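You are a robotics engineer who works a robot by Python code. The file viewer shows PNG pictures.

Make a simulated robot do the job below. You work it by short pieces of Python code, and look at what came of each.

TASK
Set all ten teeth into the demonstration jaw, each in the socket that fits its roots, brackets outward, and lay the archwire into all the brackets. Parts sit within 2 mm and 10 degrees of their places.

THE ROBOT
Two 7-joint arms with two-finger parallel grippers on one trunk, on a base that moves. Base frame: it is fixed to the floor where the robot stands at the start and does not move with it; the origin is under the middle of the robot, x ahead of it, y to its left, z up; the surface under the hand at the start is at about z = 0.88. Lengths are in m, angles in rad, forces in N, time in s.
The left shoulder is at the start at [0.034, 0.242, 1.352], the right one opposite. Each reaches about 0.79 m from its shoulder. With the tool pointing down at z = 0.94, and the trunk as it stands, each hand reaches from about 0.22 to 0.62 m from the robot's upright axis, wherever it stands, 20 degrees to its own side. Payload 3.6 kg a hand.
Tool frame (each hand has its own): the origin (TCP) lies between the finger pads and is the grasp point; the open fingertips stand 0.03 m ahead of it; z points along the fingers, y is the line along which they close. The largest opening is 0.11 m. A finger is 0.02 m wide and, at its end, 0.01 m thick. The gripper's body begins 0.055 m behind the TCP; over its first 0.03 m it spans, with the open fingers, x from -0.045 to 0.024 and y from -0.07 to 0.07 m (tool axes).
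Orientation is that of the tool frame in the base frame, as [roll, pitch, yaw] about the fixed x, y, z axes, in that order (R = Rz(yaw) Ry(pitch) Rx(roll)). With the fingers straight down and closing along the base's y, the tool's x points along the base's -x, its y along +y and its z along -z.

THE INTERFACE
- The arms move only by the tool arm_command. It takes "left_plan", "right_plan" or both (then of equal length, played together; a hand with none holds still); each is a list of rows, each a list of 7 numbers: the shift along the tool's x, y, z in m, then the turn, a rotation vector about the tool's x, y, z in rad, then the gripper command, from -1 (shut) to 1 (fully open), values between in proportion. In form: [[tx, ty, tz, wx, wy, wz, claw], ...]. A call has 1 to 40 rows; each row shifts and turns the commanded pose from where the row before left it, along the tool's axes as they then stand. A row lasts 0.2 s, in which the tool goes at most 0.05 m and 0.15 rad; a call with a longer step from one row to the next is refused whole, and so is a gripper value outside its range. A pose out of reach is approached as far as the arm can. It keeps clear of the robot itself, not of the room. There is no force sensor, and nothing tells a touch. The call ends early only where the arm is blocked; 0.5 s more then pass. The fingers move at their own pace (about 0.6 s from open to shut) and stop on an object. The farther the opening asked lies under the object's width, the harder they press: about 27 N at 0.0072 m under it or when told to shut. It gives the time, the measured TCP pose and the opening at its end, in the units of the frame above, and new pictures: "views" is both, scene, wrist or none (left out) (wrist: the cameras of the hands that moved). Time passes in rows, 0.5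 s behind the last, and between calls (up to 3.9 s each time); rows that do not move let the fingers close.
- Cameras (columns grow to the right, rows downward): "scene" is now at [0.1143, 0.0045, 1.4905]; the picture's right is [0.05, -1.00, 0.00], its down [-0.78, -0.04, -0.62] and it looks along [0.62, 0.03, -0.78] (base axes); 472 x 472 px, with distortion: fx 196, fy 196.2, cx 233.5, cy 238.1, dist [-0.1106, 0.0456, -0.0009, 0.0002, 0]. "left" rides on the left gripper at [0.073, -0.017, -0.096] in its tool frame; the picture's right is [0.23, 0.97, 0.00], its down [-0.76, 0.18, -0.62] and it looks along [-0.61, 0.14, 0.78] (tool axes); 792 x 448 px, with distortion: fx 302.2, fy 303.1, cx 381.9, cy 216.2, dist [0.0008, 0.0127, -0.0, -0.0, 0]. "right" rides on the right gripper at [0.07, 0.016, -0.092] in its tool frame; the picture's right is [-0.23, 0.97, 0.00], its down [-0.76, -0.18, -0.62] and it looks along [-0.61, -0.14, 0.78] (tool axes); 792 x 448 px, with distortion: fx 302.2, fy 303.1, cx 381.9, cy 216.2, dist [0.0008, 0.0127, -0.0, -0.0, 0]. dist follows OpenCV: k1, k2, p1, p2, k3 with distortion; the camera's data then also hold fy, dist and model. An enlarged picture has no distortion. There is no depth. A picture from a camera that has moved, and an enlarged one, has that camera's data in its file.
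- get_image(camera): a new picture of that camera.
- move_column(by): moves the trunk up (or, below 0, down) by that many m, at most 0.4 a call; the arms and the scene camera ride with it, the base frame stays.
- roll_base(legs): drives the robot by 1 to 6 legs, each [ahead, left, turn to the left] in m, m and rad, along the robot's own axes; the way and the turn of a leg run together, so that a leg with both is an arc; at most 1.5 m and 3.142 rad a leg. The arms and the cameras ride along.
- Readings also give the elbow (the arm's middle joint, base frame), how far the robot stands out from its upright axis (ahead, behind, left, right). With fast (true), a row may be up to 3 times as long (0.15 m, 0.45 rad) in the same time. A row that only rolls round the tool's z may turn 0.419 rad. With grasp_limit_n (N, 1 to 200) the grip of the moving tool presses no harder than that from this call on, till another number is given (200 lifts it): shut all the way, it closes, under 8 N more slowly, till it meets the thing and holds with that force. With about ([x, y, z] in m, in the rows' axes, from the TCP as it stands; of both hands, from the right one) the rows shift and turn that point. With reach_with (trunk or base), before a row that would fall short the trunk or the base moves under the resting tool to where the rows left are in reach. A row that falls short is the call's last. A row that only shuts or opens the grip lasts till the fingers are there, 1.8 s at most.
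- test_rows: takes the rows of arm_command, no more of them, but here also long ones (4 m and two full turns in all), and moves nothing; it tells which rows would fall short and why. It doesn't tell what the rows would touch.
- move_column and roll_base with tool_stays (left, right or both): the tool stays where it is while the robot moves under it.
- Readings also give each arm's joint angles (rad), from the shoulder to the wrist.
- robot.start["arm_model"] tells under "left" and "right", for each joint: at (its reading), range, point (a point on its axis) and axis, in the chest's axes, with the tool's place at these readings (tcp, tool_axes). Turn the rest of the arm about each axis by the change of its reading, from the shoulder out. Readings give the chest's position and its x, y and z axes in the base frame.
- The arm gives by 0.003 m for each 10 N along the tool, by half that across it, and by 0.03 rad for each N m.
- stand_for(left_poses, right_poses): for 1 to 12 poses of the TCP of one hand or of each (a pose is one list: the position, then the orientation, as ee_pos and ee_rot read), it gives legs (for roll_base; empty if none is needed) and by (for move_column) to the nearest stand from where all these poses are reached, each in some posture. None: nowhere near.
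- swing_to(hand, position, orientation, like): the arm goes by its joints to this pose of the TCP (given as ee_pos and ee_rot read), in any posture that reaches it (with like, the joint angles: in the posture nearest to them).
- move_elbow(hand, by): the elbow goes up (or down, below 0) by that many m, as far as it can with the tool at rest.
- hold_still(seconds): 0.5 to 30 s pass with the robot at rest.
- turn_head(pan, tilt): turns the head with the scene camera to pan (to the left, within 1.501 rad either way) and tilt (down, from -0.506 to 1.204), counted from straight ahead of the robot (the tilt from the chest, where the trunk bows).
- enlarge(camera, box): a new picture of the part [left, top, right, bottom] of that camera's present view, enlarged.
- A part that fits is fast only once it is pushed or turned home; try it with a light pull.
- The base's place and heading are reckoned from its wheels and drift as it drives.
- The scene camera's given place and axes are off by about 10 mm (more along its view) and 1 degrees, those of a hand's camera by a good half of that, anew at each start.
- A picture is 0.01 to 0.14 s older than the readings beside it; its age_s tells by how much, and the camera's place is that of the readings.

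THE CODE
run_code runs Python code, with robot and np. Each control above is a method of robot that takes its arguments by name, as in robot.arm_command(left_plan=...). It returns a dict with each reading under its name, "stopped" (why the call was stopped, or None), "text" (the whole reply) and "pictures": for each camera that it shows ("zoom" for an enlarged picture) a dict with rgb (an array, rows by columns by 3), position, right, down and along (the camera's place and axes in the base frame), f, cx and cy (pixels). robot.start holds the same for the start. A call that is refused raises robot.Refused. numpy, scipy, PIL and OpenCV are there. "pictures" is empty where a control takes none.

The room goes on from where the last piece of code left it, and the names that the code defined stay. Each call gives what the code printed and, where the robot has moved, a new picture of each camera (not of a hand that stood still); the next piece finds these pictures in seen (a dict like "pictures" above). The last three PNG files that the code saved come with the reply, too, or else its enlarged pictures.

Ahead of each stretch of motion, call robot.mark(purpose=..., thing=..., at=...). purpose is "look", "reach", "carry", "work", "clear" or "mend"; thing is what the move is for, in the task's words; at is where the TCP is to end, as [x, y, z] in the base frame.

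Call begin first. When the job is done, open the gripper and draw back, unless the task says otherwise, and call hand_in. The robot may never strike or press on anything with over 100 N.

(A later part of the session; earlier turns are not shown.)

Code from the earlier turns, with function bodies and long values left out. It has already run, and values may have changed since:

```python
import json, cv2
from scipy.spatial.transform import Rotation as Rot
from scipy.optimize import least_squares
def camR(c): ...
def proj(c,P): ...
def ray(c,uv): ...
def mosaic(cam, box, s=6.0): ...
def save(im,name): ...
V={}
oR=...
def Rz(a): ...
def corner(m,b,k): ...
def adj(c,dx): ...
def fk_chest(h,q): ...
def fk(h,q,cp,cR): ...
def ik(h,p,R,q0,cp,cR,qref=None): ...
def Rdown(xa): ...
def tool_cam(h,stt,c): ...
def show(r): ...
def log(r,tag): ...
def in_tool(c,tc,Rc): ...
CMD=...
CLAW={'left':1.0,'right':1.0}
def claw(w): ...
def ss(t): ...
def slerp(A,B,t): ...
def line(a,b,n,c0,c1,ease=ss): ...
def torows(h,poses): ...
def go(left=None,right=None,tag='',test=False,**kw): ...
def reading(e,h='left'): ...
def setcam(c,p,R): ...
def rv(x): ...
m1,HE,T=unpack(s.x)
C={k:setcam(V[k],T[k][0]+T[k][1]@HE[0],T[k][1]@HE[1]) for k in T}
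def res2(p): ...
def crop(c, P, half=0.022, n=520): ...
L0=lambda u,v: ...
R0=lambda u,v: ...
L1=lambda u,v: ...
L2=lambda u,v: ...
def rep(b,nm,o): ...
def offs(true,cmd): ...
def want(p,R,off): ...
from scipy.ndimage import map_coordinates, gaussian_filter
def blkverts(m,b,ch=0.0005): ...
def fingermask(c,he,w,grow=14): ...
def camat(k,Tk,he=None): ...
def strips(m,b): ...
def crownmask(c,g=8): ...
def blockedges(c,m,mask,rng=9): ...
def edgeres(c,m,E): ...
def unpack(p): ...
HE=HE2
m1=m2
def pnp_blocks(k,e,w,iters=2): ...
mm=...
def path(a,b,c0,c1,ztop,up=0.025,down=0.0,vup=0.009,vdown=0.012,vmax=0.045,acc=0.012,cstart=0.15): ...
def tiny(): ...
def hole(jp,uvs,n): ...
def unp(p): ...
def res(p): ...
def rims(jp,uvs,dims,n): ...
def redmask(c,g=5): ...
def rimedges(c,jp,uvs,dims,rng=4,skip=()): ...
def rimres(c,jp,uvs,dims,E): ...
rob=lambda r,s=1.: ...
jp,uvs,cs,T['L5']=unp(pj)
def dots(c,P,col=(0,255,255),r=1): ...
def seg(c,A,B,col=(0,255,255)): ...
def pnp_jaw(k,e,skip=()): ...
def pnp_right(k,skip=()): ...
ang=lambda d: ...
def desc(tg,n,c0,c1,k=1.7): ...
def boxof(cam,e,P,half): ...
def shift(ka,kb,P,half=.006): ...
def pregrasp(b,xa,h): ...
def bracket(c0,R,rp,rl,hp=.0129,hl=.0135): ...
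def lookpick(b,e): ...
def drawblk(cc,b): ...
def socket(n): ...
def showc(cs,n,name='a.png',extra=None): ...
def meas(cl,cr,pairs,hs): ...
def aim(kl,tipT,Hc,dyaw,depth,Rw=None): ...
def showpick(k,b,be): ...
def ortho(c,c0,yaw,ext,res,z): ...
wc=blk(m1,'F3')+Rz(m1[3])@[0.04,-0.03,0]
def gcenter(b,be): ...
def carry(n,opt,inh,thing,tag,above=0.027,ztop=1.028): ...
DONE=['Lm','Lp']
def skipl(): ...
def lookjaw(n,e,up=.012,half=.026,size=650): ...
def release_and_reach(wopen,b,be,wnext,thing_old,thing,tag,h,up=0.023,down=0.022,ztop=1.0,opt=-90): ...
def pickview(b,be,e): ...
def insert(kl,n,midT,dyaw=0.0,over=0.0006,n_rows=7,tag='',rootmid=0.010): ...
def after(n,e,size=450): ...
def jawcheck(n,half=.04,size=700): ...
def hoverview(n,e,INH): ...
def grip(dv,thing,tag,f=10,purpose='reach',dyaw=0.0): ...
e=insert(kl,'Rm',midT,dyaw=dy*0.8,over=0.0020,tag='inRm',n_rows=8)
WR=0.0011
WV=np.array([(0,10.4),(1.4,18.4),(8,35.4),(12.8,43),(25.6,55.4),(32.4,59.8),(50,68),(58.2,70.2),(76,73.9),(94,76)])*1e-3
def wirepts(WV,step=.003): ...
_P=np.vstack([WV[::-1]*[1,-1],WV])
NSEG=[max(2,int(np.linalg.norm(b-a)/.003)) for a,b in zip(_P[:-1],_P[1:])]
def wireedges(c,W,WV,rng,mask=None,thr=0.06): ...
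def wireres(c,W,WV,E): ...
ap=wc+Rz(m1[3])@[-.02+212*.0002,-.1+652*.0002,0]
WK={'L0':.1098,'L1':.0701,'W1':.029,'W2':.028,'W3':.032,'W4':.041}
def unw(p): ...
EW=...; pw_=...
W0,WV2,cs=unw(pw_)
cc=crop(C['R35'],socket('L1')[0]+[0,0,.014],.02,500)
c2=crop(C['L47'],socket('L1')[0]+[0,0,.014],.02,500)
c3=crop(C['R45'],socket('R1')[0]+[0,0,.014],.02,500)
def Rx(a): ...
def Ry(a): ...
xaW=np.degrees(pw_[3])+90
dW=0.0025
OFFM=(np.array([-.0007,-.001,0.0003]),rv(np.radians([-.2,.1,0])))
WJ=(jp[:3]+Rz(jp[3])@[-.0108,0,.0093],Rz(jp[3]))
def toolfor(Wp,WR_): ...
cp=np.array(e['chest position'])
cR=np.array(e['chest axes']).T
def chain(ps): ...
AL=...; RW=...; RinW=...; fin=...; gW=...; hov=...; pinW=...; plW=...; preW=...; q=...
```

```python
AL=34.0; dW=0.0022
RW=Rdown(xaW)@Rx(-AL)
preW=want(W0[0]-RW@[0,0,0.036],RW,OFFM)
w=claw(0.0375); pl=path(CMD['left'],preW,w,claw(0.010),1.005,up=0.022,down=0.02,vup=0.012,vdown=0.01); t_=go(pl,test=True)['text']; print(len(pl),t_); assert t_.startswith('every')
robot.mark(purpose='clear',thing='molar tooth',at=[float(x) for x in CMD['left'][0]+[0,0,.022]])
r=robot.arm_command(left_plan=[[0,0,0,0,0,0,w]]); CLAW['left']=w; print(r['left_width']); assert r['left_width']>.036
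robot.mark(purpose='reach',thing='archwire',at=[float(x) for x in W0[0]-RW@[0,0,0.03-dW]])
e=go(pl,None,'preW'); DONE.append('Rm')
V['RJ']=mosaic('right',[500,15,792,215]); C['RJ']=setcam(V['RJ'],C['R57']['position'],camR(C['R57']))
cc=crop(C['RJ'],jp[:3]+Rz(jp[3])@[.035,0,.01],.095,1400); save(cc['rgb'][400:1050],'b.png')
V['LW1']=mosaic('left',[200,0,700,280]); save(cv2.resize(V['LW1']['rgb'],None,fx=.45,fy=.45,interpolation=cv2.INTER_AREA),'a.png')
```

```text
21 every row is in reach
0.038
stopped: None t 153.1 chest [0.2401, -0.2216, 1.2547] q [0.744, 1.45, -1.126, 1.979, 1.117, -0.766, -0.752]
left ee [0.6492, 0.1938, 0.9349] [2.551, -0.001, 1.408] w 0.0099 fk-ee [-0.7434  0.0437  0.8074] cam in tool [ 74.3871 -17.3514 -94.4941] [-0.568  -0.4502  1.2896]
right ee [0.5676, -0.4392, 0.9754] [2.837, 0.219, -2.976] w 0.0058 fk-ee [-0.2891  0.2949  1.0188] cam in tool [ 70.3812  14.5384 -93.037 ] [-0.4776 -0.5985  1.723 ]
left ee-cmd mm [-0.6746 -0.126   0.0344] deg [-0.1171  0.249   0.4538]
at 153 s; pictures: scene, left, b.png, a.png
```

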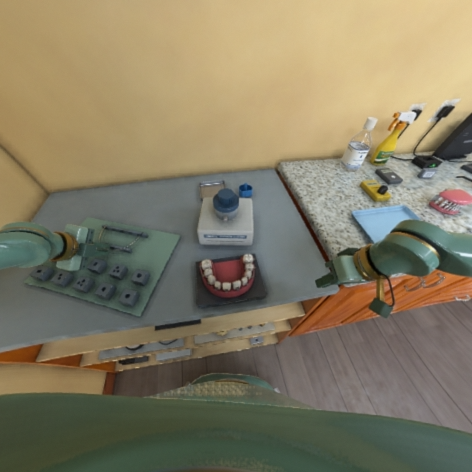

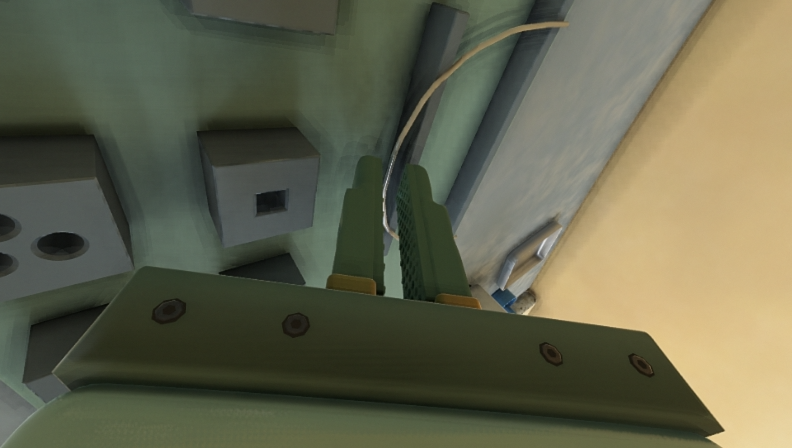

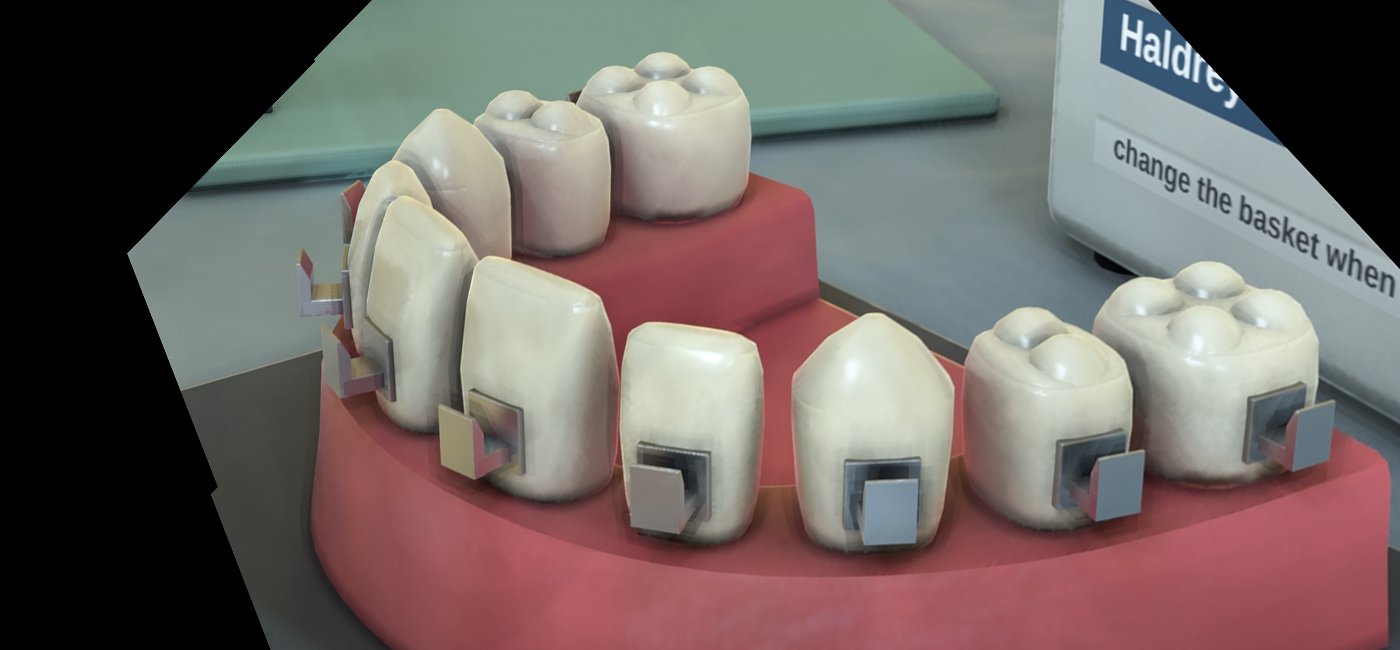

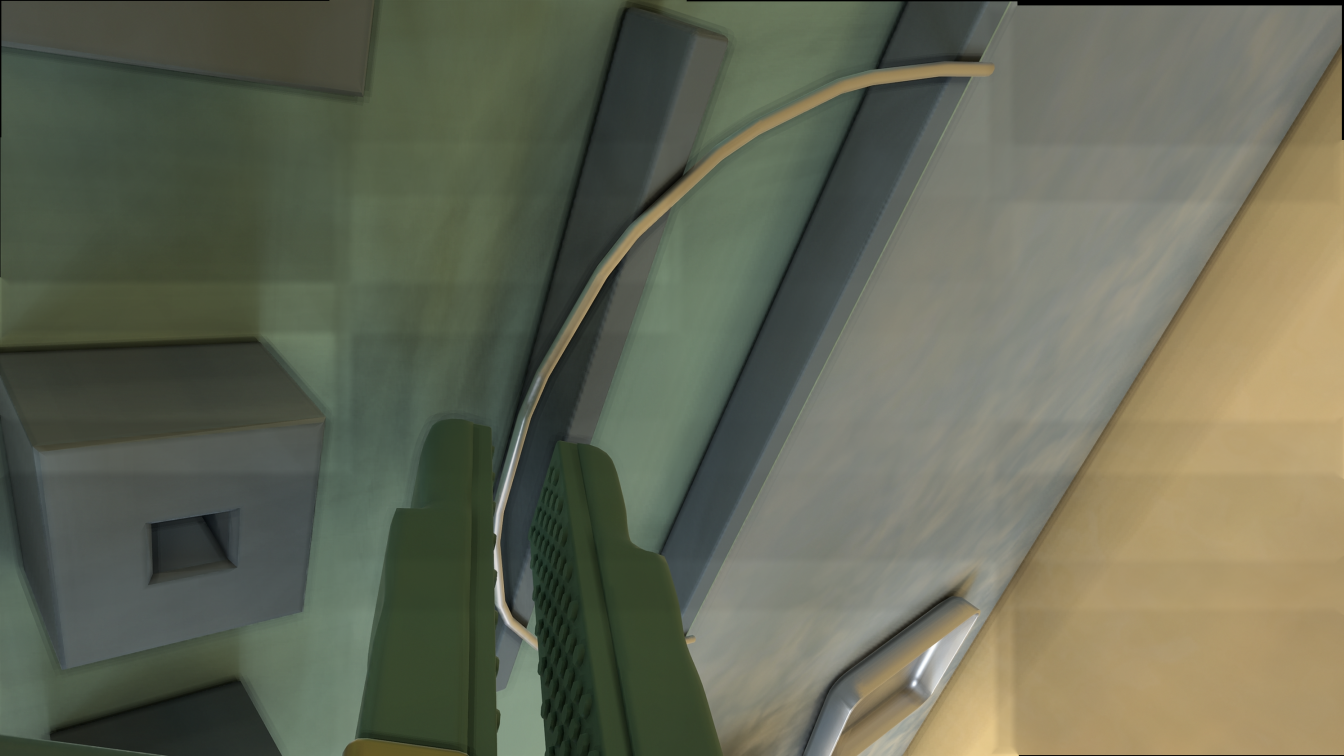

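```python
Tk=pnp_blocks('LW1',e,e['left_width'],iters=3)
def pnp_wire(k,e,w,W,blocks=True,Tinit=None):
    rd=reading(e); T0=Tinit or rd; d=np.r_[T0[0]-rd[0],Rot.from_matrix(T0[1]@rd[1].T).as_rotvec()]; mk=fingermask(V[k],HE,w,2); cam=lambda d:camat(k,(rd[0]+d[:3],rv(d[3:])@rd[1]))
    for rng in[20,8,4]:
        Ew=wireedges(cam(d),W,WV2,rng,mk); Eb=blockedges(cam(d),m1,mk,min(rng,12)) if blocks else []
        d=least_squares(lambda d:np.r_[rob(wireres(cam(d),W,WV2,Ew),max(1,rng/5)),rob(edgeres(cam(d),m1,Eb),1.5) if Eb else [],d[:3]/.0007,d[3:]/.002],d,x_scale=.001).x
    Tk=(rd[0]+d[:3],rv(d[3:])@rd[1]); T[k]=Tk; C[k]=cam(d)
    print(k,len(Ew),np.median(np.abs(wireres(C[k],W,WV2,Ew))).round(2),len(Eb),np.median(np.abs(edgeres(C[k],m1,Eb))).round(2) if Eb else '',d*1e3,'apex in tool',Tk[1].T@(W[0]-Tk[0])*1e3,'wire axis in tool',Tk[1].T@W[1][:,1]); return Tk
print('by blocks',Tk[1].T@(W0[0]-Tk[0])*1e3)
Tb=pnp_wire('LW1',e,.0099,W0,False); Tk=pnp_wire('LW1',e,.0099,W0,True,Tk)
def drawwire(cc,W,col=(255,0,0),r=1): dots(cc,wirepts(WV2)[0]@W[1].T+W[0],col,r)
cc=crop(C['LW1'],W0[0]+[0.005,0.01,0],.035,700); drawwire(cc,W0); save(cc['rgb'],'a.png')
```

```text
LW1 n 23 med 0.8 vs reading [-0.3999 -0.3289  0.6899 -0.8349 -0.7019  0.5724] vs cmd [-1.4462 -0.433   1.128 ] [-0.1728  0.1518  0.4436]
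by blocks [-0.6035  0.26   37.1483]
LW1 11 3.5 0  [ 0. -0.  0. -0. -0. -0.] apex in tool [-1.0022  0.3931 36.3848] wire axis in tool [1.     0.0054 0.0049]
LW1 41 0.45 21 1.24 [-0.3496 -0.1761  0.7529 -3.8965  0.9121  1.2451] apex in tool [-0.6756  0.2432 37.1881] wire axis in tool [1.     0.0086 0.0022]
at 153 s; pictures: a.png
```

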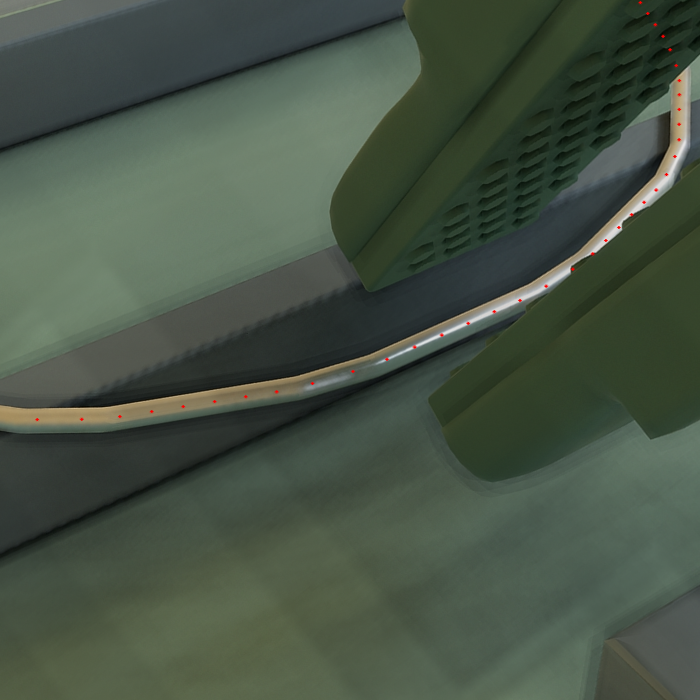

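```python
p,R=CMD['left']; tg=(p+R@[-.0006,.0002,.0094],R@rv([0,0,.007]))
e=go(line(CMD['left'],tg,3,CLAW['left'],CLAW['left']),None,'atW')
V['LW2']=mosaic('left',[200,0,600,280]); Tk=pnp_blocks('LW2',e,e['left_width'],iters=3); print('by blocks',Tk[1].T@(W0[0]-Tk[0])*1e3); Tk=pnp_wire('LW2',e,.0099,W0,True,Tk)
cc=crop(C['LW2'],W0[0]+[0.005,0.01,0],.03,600); drawwire(cc,W0); save(cc['rgb'],'a.png')
```

```text
stopped: None t 154.0 chest [0.2402, -0.2218, 1.2547] q [0.745, 1.421, -1.127, 1.95, 1.119, -0.766, -0.771]
left ee [0.6563, 0.1904, 0.9275] [2.549, -0.001, 1.397] w 0.0099 fk-ee [-1.8846  1.2581  1.826 ] cam in tool [ 75.2158 -18.6275 -95.3936] [-0.5661 -0.4499  1.2851]
right ee [0.5676, -0.4393, 0.9753] [2.837, 0.219, -2.976] w 0.0058 fk-ee [-0.2138  0.2195  1.0618] cam in tool [ 70.3595  14.5677 -93.1302] [-0.4776 -0.5984  1.723 ]
left ee-cmd mm [ 1.1705 -2.0404  0.3116] deg [-0.3565  0.1744  0.1557]
LW2 n 11 med 0.55 vs reading [-0.563  -0.1788  0.0774 -0.8839  0.3338 -0.6048] vs cmd [-0.3348 -1.5902  1.3019] [-0.4242  0.2201  0.193 ]
by blocks [ 1.1329 -1.1151 27.1714]
LW2 41 0.5 11 1.02 [-0.6398  0.2046  0.4039 -1.7968 -0.0718  2.0794] apex in tool [ 0.7495 -1.193  27.5215] wire axis in tool [ 1.      0.0008 -0.0008]
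at 154 s; pictures: scene, left, a.png
```

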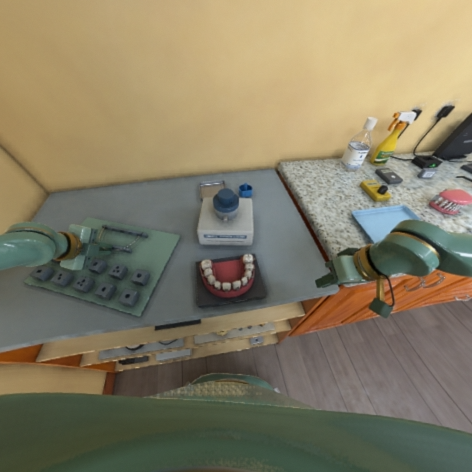

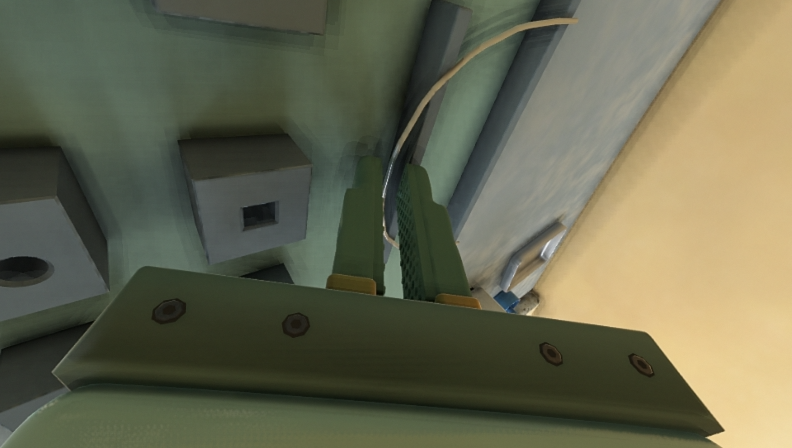

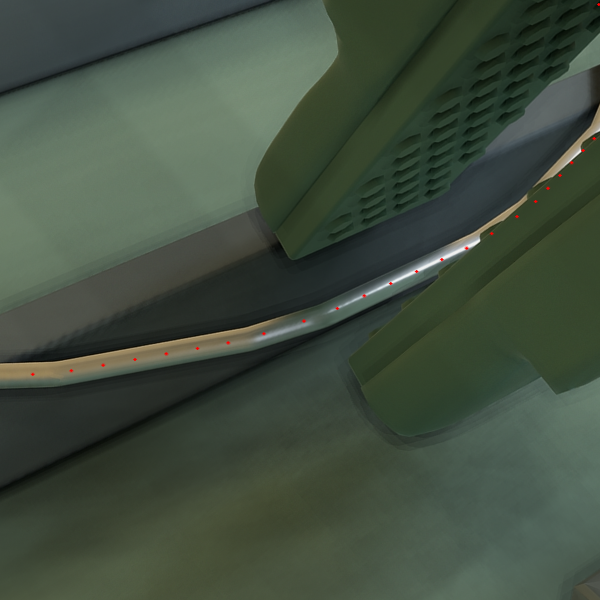

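```python
e=grip([.0005,-.0009,0],'archwire','gripW',f=27)
def wire_in_tool(k,w,Wt,sig=(.001,.0005,.001,.05,.03,.02),rngs=(24,10,4)):
    c=setcam(V[k],*HE); mk=fingermask(V[k],HE,w,2); d=np.zeros(6); Wf=lambda d:(Wt[0]+d[:3],rv(d[3:])@Wt[1])
    for rng in rngs:
        Ew=wireedges(c,Wf(d),WV2,rng,mk)
        d=least_squares(lambda d:np.r_[rob(wireres(c,Wf(d),WV2,Ew),max(1,rng/5)),d/np.array(sig)],d,x_scale=.001).x
    W=Wf(d); print(k,len(Ew),np.median(np.abs(wireres(c,W,WV2,Ew))).round(2),'apex in tool',W[0]*1e3,'rot vs nominal (deg, tool axes)',np.degrees(Rot.from_matrix(W[1]@WT0[1].T).as_rotvec())); return W,c
WT0=(np.array([0,0,.0275]),RW.T@W0[1])
V['LW3']=mosaic('left',[360,0,620,270]); WT,ct=wire_in_tool('LW3',e['left_width'],WT0)
def showwt(ct,WT,name='a.png'):
    im=dict(ct,rgb=ct['rgb'].copy()); drawwire(im,WT,r=2); save(cv2.resize(im['rgb'],None,fx=.5,fy=.5,interpolation=cv2.INTER_AREA),name)
showwt(ct,WT)
```

```text
stopped: None t 154.7 chest [0.24, -0.2218, 1.2547] q [0.74, 1.424, -1.127, 1.953, 1.103, -0.757, -0.766]
left ee [0.6532, 0.1913, 0.9264] [2.546, -0.003, 1.398] w 0.0011 fk-ee [0.6166 0.6599 2.9004] cam in tool [ 74.753  -15.856  -94.4307] [-0.5673 -0.4493  1.2892]
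right ee [0.5675, -0.4393, 0.9754] [2.837, 0.219, -2.976] w 0.0058 fk-ee [-0.2645  0.1844  1.0102] cam in tool [ 70.3812  14.5384 -93.037 ] [-0.4776 -0.5986  1.7231]
left ee-cmd mm [-1.284  -1.7673 -0.2882] deg [-0.2736 -0.015   0.2122]
LW3 40 0.62 apex in tool [ 0.4889 -0.1127 26.7477] rot vs nominal (deg, tool axes) [ 0.0687 -0.1883 -0.0338]
at 155 s; pictures: scene, left, a.png
```

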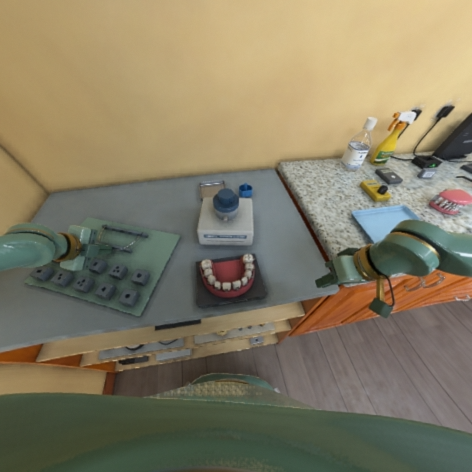

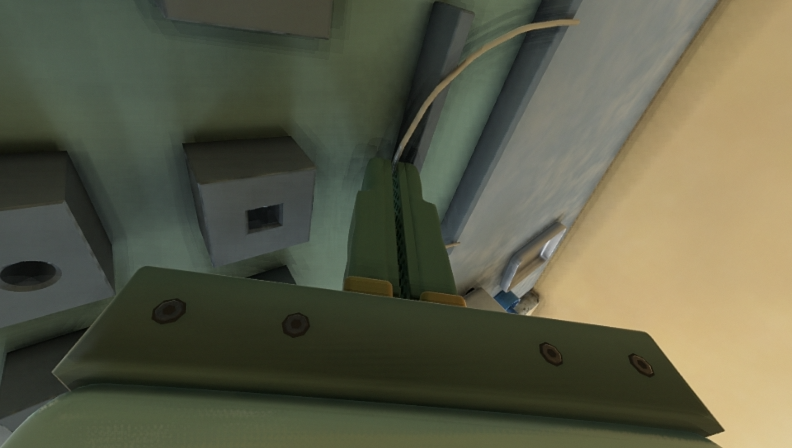

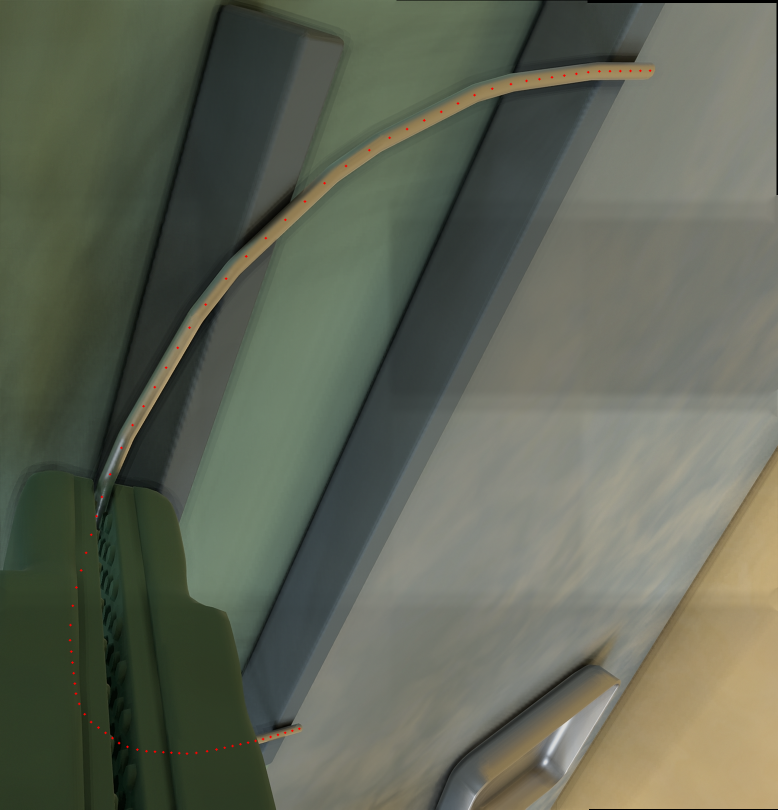

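```python
p,R=CMD['left']; tg=(p+[0,0,.016],R)
robot.mark(purpose='carry',thing='archwire',at=[0.541,-0.212,0.975])
e=go(line(CMD['left'],tg,4,-1,-1),None,'liftW')
V['LW4']=mosaic('left',[360,0,620,270]); WT2,ct=wire_in_tool('LW4',e['left_width'],WT); showwt(ct,WT2)
```

```text
stopped: None t 155.9 chest [0.24, -0.2218, 1.2547] q [0.763, 1.447, -1.112, 1.979, 1.154, -0.792, -0.773]
left ee [0.6546, 0.1911, 0.9444] [2.546, -0.003, 1.398] w 0.0011 fk-ee [-0.3643  1.583   0.7146] cam in tool [ 74.443  -17.7736 -93.6777] [-0.5684 -0.4489  1.2878]
right ee [0.5675, -0.4393, 0.9754] [2.837, 0.219, -2.976] w 0.0058 fk-ee [-0.2645  0.1844  1.0321] cam in tool [ 70.3812  14.5384 -93.037 ] [-0.4776 -0.5985  1.7231]
left ee-cmd mm [ 0.116  -1.9673  1.7118] deg [-0.2736 -0.015   0.2122]
LW4 39 0.25 apex in tool [ 0.7276 -0.2116 25.9162] rot vs nominal (deg, tool axes) [ 0.5926 -0.3628  0.2348]
at 156 s; pictures: scene, left, a.png
```

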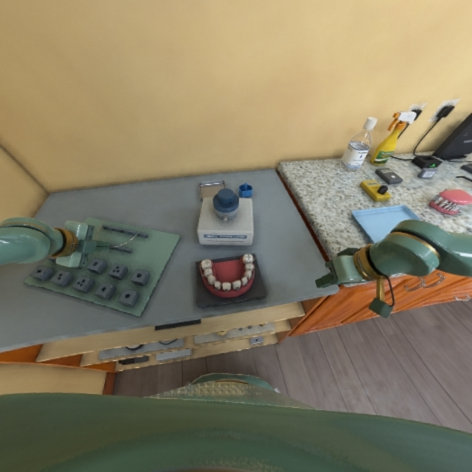

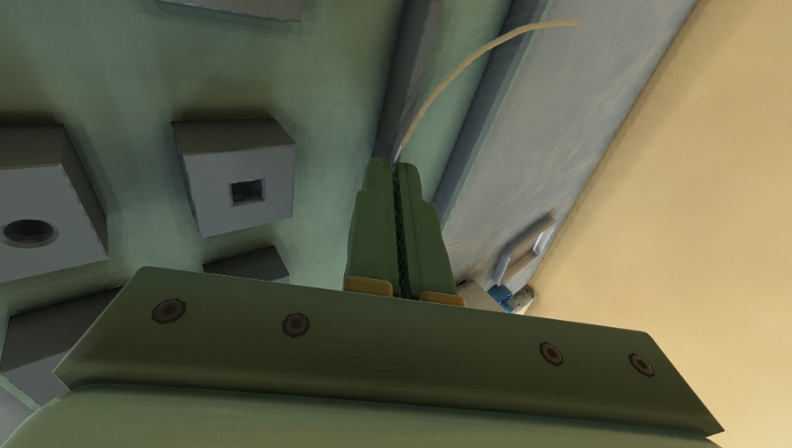

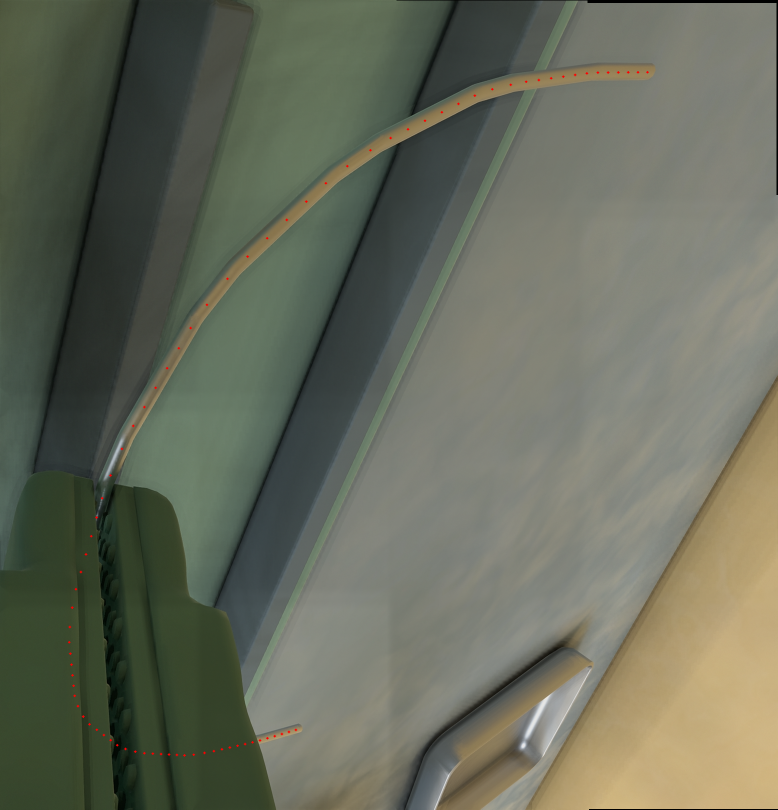

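```python
WT=(np.array([.0006,-.0001,.0266]),slerp(WT[1],WT2[1],.6))
def toolfor(Wp,WR_): R=WR_@WT[1].T; return Wp-R@WT[0],R
def wpose(h,pitch,back=0.0): return (jp[:3]+Rz(jp[3])@[-.0108+back,0,h],Rz(jp[3])@Ry(pitch))
OFFJ=(np.array([-.0008,-.001,0.001]),rv(np.radians([0,.1,-.1])))
tg=want(*toolfor(*wpose(.043,10,.001)),OFFJ)
pl=path(CMD['left'],tg,-1,-1,1.015,up=0.005,down=0.004,vup=.012,vmax=.035,acc=.008); t_=go(pl,test=True)['text']; print(len(pl),t_); assert t_.startswith('every')
allp=np.array([(wirepts(WV2)[0]@WT[1].T+WT[0])@R.T+p for p,R,_ in pl]); print('lowest wire z',allp[:,:,2].min(1).round(3),'max x',allp[:,:,0].max(1).round(3))
e=go(pl,None,'hoverW')
V['LW5']=mosaic('left',[330,0,660,275]); V['RW5']=mosaic('right',[500,15,792,235])
save(cv2.resize(V['LW5']['rgb'],None,fx=.55,fy=.55,interpolation=cv2.INTER_AREA),'a.png')
C['RW5']=setcam(V['RW5'],C['R57']['position'],camR(C['R57']))
cc=crop(C['RW5'],jp[:3]+Rz(jp[3])@[.035,0,.02],.095,1400); save(cc['rgb'][350:1100],'b.png')
```

```text
18 every row is in reach
lowest wire z [0.926 0.939 0.959 0.981 0.989 0.988 0.986 0.985 0.983 0.981 0.98  0.979 0.977 0.976 0.973 0.965 0.954 0.948] max x [0.774 0.773 0.771 0.765 0.754 0.743 0.731 0.719 0.71  0.703 0.695 0.688 0.68  0.672 0.665 0.661 0.659 0.659]
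stopped: None t 159.8 chest [0.2409, -0.2216, 1.2522] q [1.333, 0.169, -1.623, 2.157, 1.819, -2.45, 1.499]
left ee [0.543, -0.2133, 0.9901] [2.712, 0.001, 1.796] w 0.0011 fk-ee [-0.3049  0.8278  1.0443] cam in tool [ 72.9583 -16.0113 -95.0812] [-0.566  -0.4517  1.288 ]
right ee [0.5675, -0.4394, 0.9754] [2.837, 0.219, -2.976] w 0.0058 fk-ee [-0.0666  0.4578  0.2716] cam in tool [ 70.3973  14.4454 -93.07  ] [-0.4777 -0.5983  1.7232]
left ee-cmd mm [-0.0839 -1.8948  1.4234] deg [-0.2138 -0.1855 -0.0996]
at 160 s; pictures: scene, left, a.png, b.png
```

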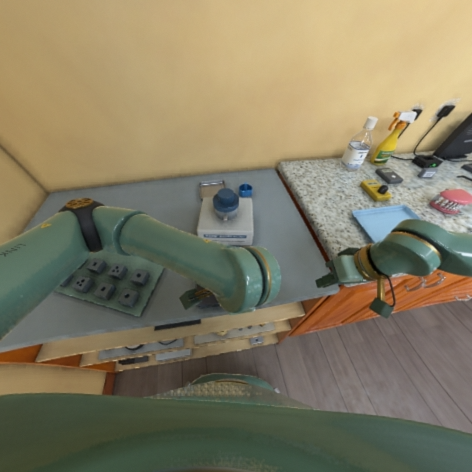

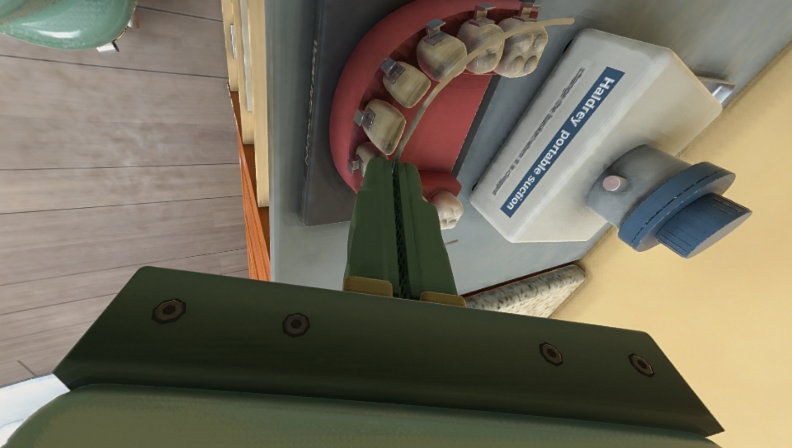

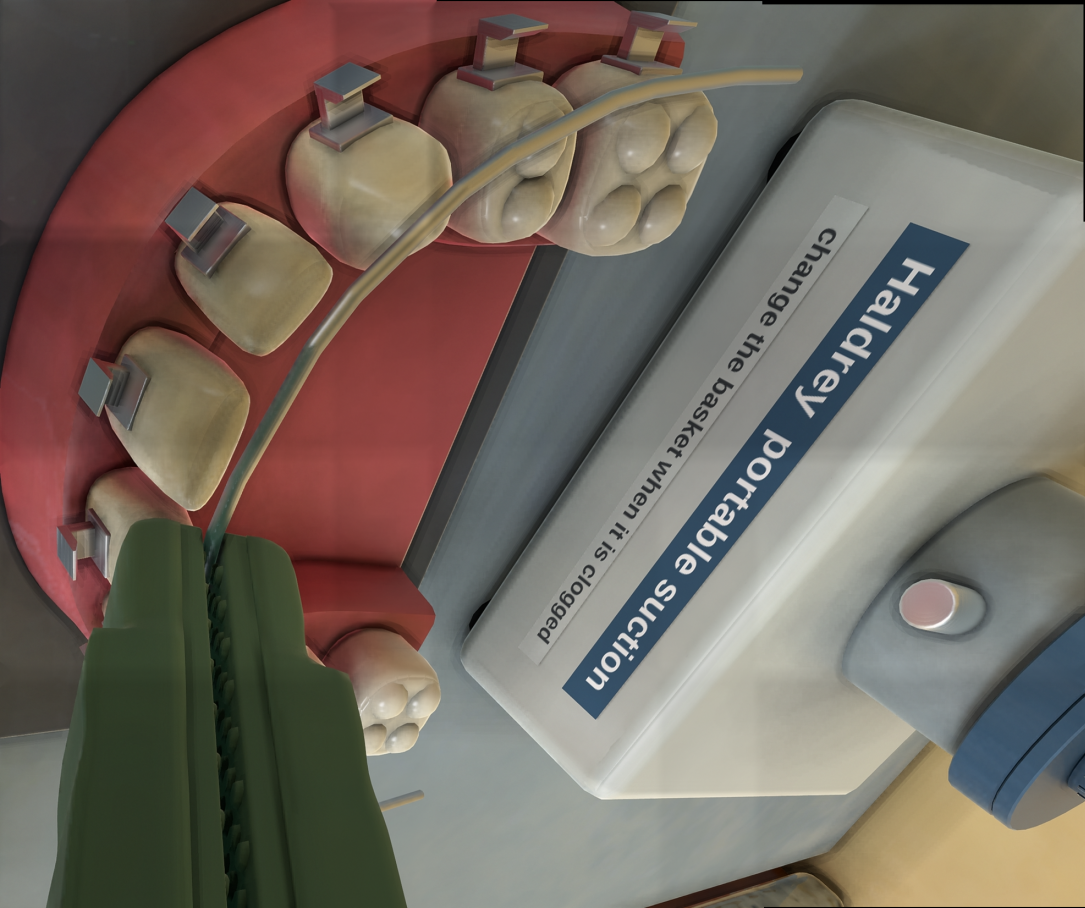

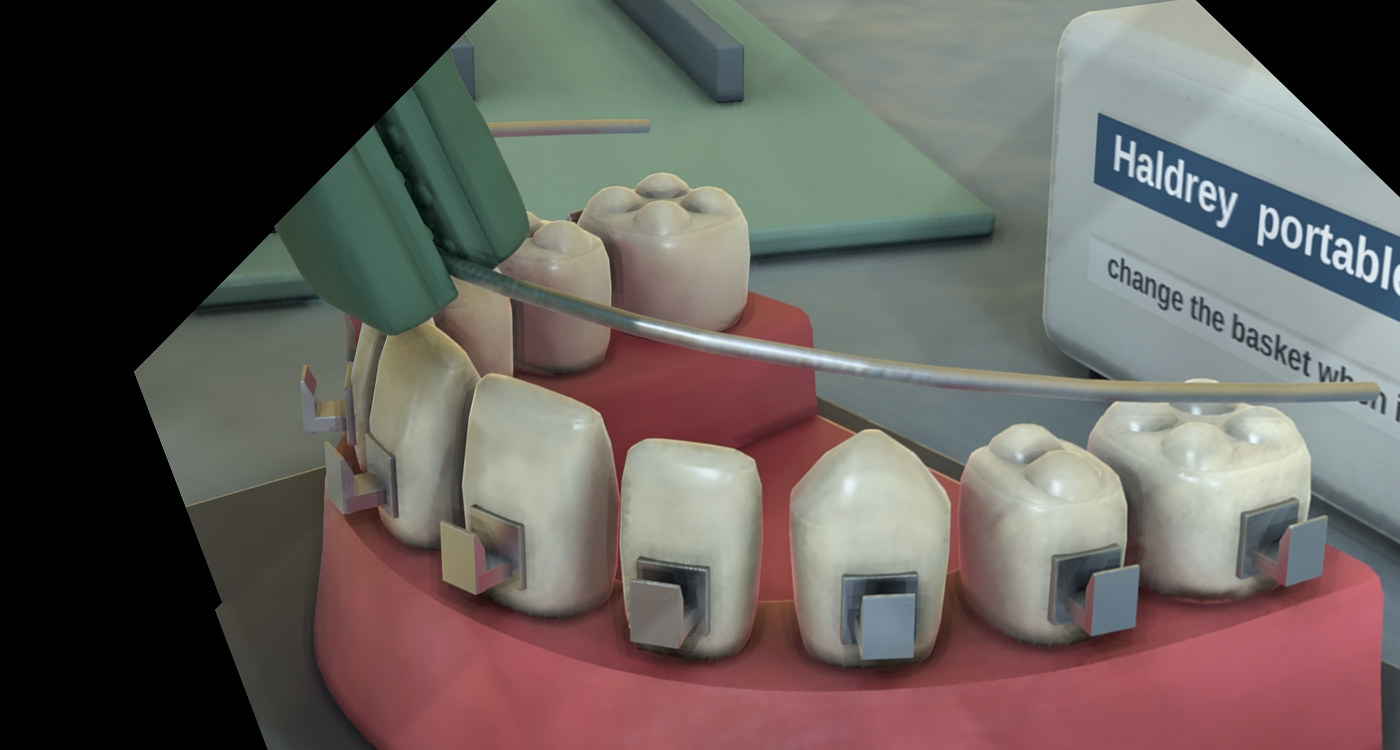

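```python
TN=['Lm','Lp','Lc','L2','L1','R1','R2','Rc','Rp','Rm']; KI={'m':0,'p':1,'c':2,'2':3,'1':4}
bp0=np.r_[.0151,.0115,.0095,.0073,.0080,.0061,.0044,.0032,.0131,.0135,np.zeros(30)]  # plate front radii, lip offset, half widths, heights, per-tooth (dr,dt,dyaw*0.01)
def tframe(bp,n):
    c0,be=socket(n); o=bp[10+3*TN.index(n):13+3*TN.index(n)]; R=Rz(np.radians(be)+o[2]*100); return c0+R@[o[0],o[1],0],R
def bcorn(bp,n):
    c0,R=tframe(bp,n); rp=bp[KI[n[1]]]
    # order: going from the right molar round to the left molar is -t ; returns lip(-t),lip(+t),plate(-t),plate(+t)
    return c0+np.array([[rp+bp[5],-bp[7],bp[9]],[rp+bp[5],bp[7],bp[9]],[rp,-bp[6],bp[8]],[rp,bp[6],bp[8]]])@R.T
def slot(bp,n):
    c0,R=tframe(bp,n); return c0+R@[bp[KI[n[1]]]+.0021,0,.0093],R
oLb={'Lc':[(381,76),(339,102),(392,119),(340,150)],'Lp':[(548,29),(496,39),(543,77),(487,85)],'Lm':[(697,25),(657,28),(682,71),(639,72)],'L2':[(217,208),(189,241),(249,229),(211,275)],'L1':[(111,381),(99,416),(151,375),(133,429)],'R1':[(76,549),(74,579),(107,533),(108,578)]}
oLb={n:(np.array(v)+.5)/.55-.5 for n,v in oLb.items()}
oRb={'R1':[(441,520),(469,534),(472,511),(518,527)],'R2':[(630,578),(679,584),(637,562),(708,570)],'Rc':[(863,596),(914,595),(843,577),(917,575)],'Rp':[(1094,574),(1138,566),(1054,560),(1120,549)],'Rm':[(1292,526),(1327,516),(1244,514),(1299,501)],'L1':[(325,440),(339,459),(368,433),(394,460)],'L2':[(305,365),(302,378),(350,365),(346,381)]}
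def back(cc,c,uv): return proj(c,cc['position']+ray(cc,uv))
oRb={n:back(cc,C['RW5'],np.array(v)+[0,350]) for n,v in oRb.items()}
endR=back(cc,C['RW5'],np.array([(1373,389),(644,126)])+[0,350]); endL=(np.array([(420,796),(796,75)])+.5)/.55-.5
def wends(W): return np.array([[WV2[-1,0],-WV2[-1,1],0],[WV2[-1,0],WV2[-1,1],0]])@W[1].T+W[0]
def wireedges2(c,W,rng,mask=None):
    im=gaussian_filter(c['rgb'].astype(np.float32),(.8,.8,0)); g=np.log(im+15); Hh,Ww=g.shape[:2]
    P,Tn=wirepts(WV2); P=P@W[1].T+W[0]; Tn=Tn@W[1].T; out=[]
    for i in range(len(P)):
        v=P[i]-c['position']; nn=np.cross(v,Tn[i]); nn/=np.linalg.norm(nn); u=proj(c,[P[i],P[i]+Tn[i]*1e-3,P[i]+nn*WR]); t=u[1]-u[0]; t/=np.linalg.norm(t); nrm=np.array([t[1],-t[0]]); hw=abs((u[2]-u[0])@nrm)
        ts=np.arange(-rng-hw-6,rng+hw+6,.5); Q=u[0]+np.arange(-8,9,2)[:,None,None]*t+ts[None,:,None]*nrm
        if Q.min()<3 or Q[...,0].max()>Ww-3 or Q[...,1].max()>Hh-3 or (im[Q[...,1].astype(int),Q[...,0].astype(int)].sum(-1)<4).any(): continue
        if mask is not None and mask[Q[...,1].astype(int),Q[...,0].astype(int)].any(): continue
        d=np.linalg.norm([np.gradient(map_coordinates(g[...,j],[Q[...,1],Q[...,0]],order=1).mean(0),ts) for j in range(3)],axis=0); s_=np.arange(-rng,rng+.01,.25)
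        sc=np.sqrt(np.interp(s_-hw,ts,d)*np.interp(s_+hw,ts,d)); k=np.argmax(sc)
        if sc[k]>.03 and 0<k<len(s_)-1: out.append((i,u[0]+s_[k]*nrm,nrm))
    return out
def lfmask(cr,Tk,w):
    M=np.zeros(cr['rgb'].shape[:2],np.uint8)
    P=np.array([(x,y,z) for x in(-.011,.011) for y in(-w/2-.012,w/2+.012) for z in(.031,-.04)])@Tk[1].T+Tk[0]
    cv2.fillConvexPoly(M,cv2.convexHull(proj(cr,P).astype(np.int32)),1); return M
def fitwire(kl,kr,e,oL_,oR_,endL,endR,bp,WT,free=True,wsig=1.0):
    rd=reading(e); RC=C['RW5']
    def un(p):
        Tk=(rd[0]+p[:3],rv(p[3:6])@rd[1]); Wt=(WT[0]+p[6:9],rv(p[9:12])@WT[1]); cr=adj(setcam(V[kr],RC['position'],camR(RC)),p[12:18])
        return Tk,Wt,(Tk[0]+Tk[1]@Wt[0],Tk[1]@Wt[1]),camat(kl,Tk),cr,(bp+p[18:] if free else bp)
    def f(p,El,Er):
        Tk,Wt,W,cl,cr,b=un(p); o=[p[:3]/.0008,p[3:6]/.003,p[6:9]/.001/wsig,p[9:12]/.01/wsig,p[12:15]/.0003,p[15:18]/.001]
        if free: o+=[p[18:28]/.0004,p[28:]/np.tile([.0003,.0002,.0002],10)]
        for c,oo in((cl,oL_),(cr,oR_)): o+=[rob((proj(c,bcorn(b,n))-oo[n]).ravel(),2.5) for n in oo]
        for c,en in((cl,endL),(cr,endR)): r_=((proj(c,wends(W))-en)/3).ravel(); o.append(r_[np.isfinite(r_)])
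        return np.concatenate(o+[rob(wireres(cl,W,WV2,El),1.5),rob(wireres(cr,W,WV2,Er),1.5)])
    p=np.zeros(58 if free else 18); El=Er=[]
    for rng in[0,7,4]:
        if rng: Tk,Wt,W,cl,cr,b=un(p); El=wireedges2(cl,W,rng,fingermask(cl,HE,e['left_width'],2)); Er=wireedges2(cr,W,rng,lfmask(cr,Tk,e['left_width']))
        p=least_squares(f,p,x_scale=.001,args=(El,Er),max_nfev=15).x
    Tk,Wt,W,cl,cr,b=un(p); T[kl]=Tk; C[kl]=cl; C[kr+'f']=cr
    print('edges',len(El),len(Er),np.median(np.abs(wireres(cl,W,WV2,El))).round(2),np.median(np.abs(wireres(cr,W,WV2,Er))).round(2),'tool',p[:6]*1e3,'wire in tool',Wt[0]*1e3,np.degrees(p[9:12]),'rcam',p[12:18]*1e3)
    print('corner res',[np.abs(proj(c,bcorn(b,n))-oo[n]).mean().round(1) for c,oo in((cl,oL_),(cr,oR_)) for n in oo])
    Rj=Rz(jp[3]); print('apex in jaw',Rj.T@(W[0]-jp[:3])*1e3,'roll,pitch,yaw',np.degrees(Rot.from_matrix(Rj.T@W[1]).as_euler('xyz')),'ends',(wends(W)-jp[:3])@Rj*1e3)
    return Tk,Wt,W,b
Tk,WTn,W,bp=fitwire('LW5','RW5',e,oLb,oRb,endL,endR,bp0,WT)
print(bp[:10]*1e3,bp[10:].reshape(10,3).T*[[1e3],[1e3],[5730]])
def slotdev(W,bp):
    P=np.vstack([WV2[::-1]*[1,-1],WV2]); P=np.c_[P,np.zeros(20)]@W[1].T+W[0]; out=[]
    for n in TN:
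        s_,R=slot(bp,n); Q=(P-s_)@R; cand=[Q[i]+(Q[i+1]-Q[i])*(-Q[i,1]/(Q[i+1,1]-Q[i,1])) for i in range(19) if Q[i,1]*Q[i+1,1]<=0]
        out.append(min(cand,key=lambda q:abs(q[0]))[[0,2]])
    return np.array(out)
sW=least_squares(lambda x:slotdev((jp[:3]+Rz(jp[3])@[x[0],x[1],.0093],Rz(jp[3]+x[2])),bp)[:,0]*1e3,[-.0108,0,0],x_scale=.001); print('best seat',sW.x*[1e3,1e3,57.3],sW.fun)
print('now',slotdev(W,bp).T*1e3)
def showfit(kl,kr,W,bp):
    a=dict(C[kl],rgb=C[kl]['rgb'].copy()); b=crop(C[kr+'f'],jp[:3]+Rz(jp[3])@[.035,0,.015],.09,1400)
    for c,r_ in((a,2.5),(b,1.3)):
        drawwire(c,W,r=r_*.7)
        for n in TN: dots(c,bcorn(bp,n),(0,255,255),r_)
    save(cv2.resize(a['rgb'][:1150,:1550],None,fx=.65,fy=.65,interpolation=cv2.INTER_AREA),'a.png'); save(b['rgb'][400:1050],'b.png'); return b
cb=showfit('LW5','RW5',W,bp)
```

```text
edges 25 43 1.1 0.47 tool [-0.4182  0.8291  1.8577 -1.5619  7.7358 -1.3872] wire in tool [ 0.1097 -1.7014 26.6039] [ 1.0848 -0.0199 -0.1022] rcam [-0.1452 -0.174   0.0066  0.2586 -0.4326  0.2704]
corner res [np.float64(2.8), np.float64(7.0), np.float64(4.6), np.float64(2.7), np.float64(2.6), np.float64(1.8), np.float64(2.7), np.float64(1.0), np.float64(0.5), np.float64(0.6), np.float64(0.7), np.float64(2.0), np.float64(2.4)]
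apex in jaw [-11.1272  -0.3096  45.102 ] roll,pitch,yaw [-0.319  11.2929 -0.0674] ends [[ 81.1172 -75.8686  27.0928]
 [ 81.1311  75.0338  26.2674]]
[14.5575 11.2148  9.48    7.0991  7.7421  6.2734  4.3779  2.9298 12.6548 13.4694] [[-0.0605 -0.1508  0.07   -0.0583 -0.0624 -0.0827 -0.0547 -0.0812 -0.0097 -0.2447]
 [-0.0122  0.064  -0.0599  0.0451 -0.0845  0.0539  0.1617 -0.0535 -0.0619 -0.0384]
 [ 1.03    0.4503  0.562   0.0806  0.2336 -0.2165  0.967  -0.3798 -0.4684 -0.4379]]
best seat [-9.9916 -0.1681  0.1527] [ 0.6595  0.7087 -0.1392  0.0892 -0.2789 -0.2769  0.0718  0.0108  0.5367  0.7088]
now [[ 0.532   0.8741  0.4767  1.0143  0.7924  0.9164  1.3703  1.21    1.4543  1.5168]
 [19.3974 24.9153 29.783  33.6031 35.5784 35.7545 34.0469 30.4849 25.7039 20.1987]]
at 160 s; pictures: a.png, b.png
```

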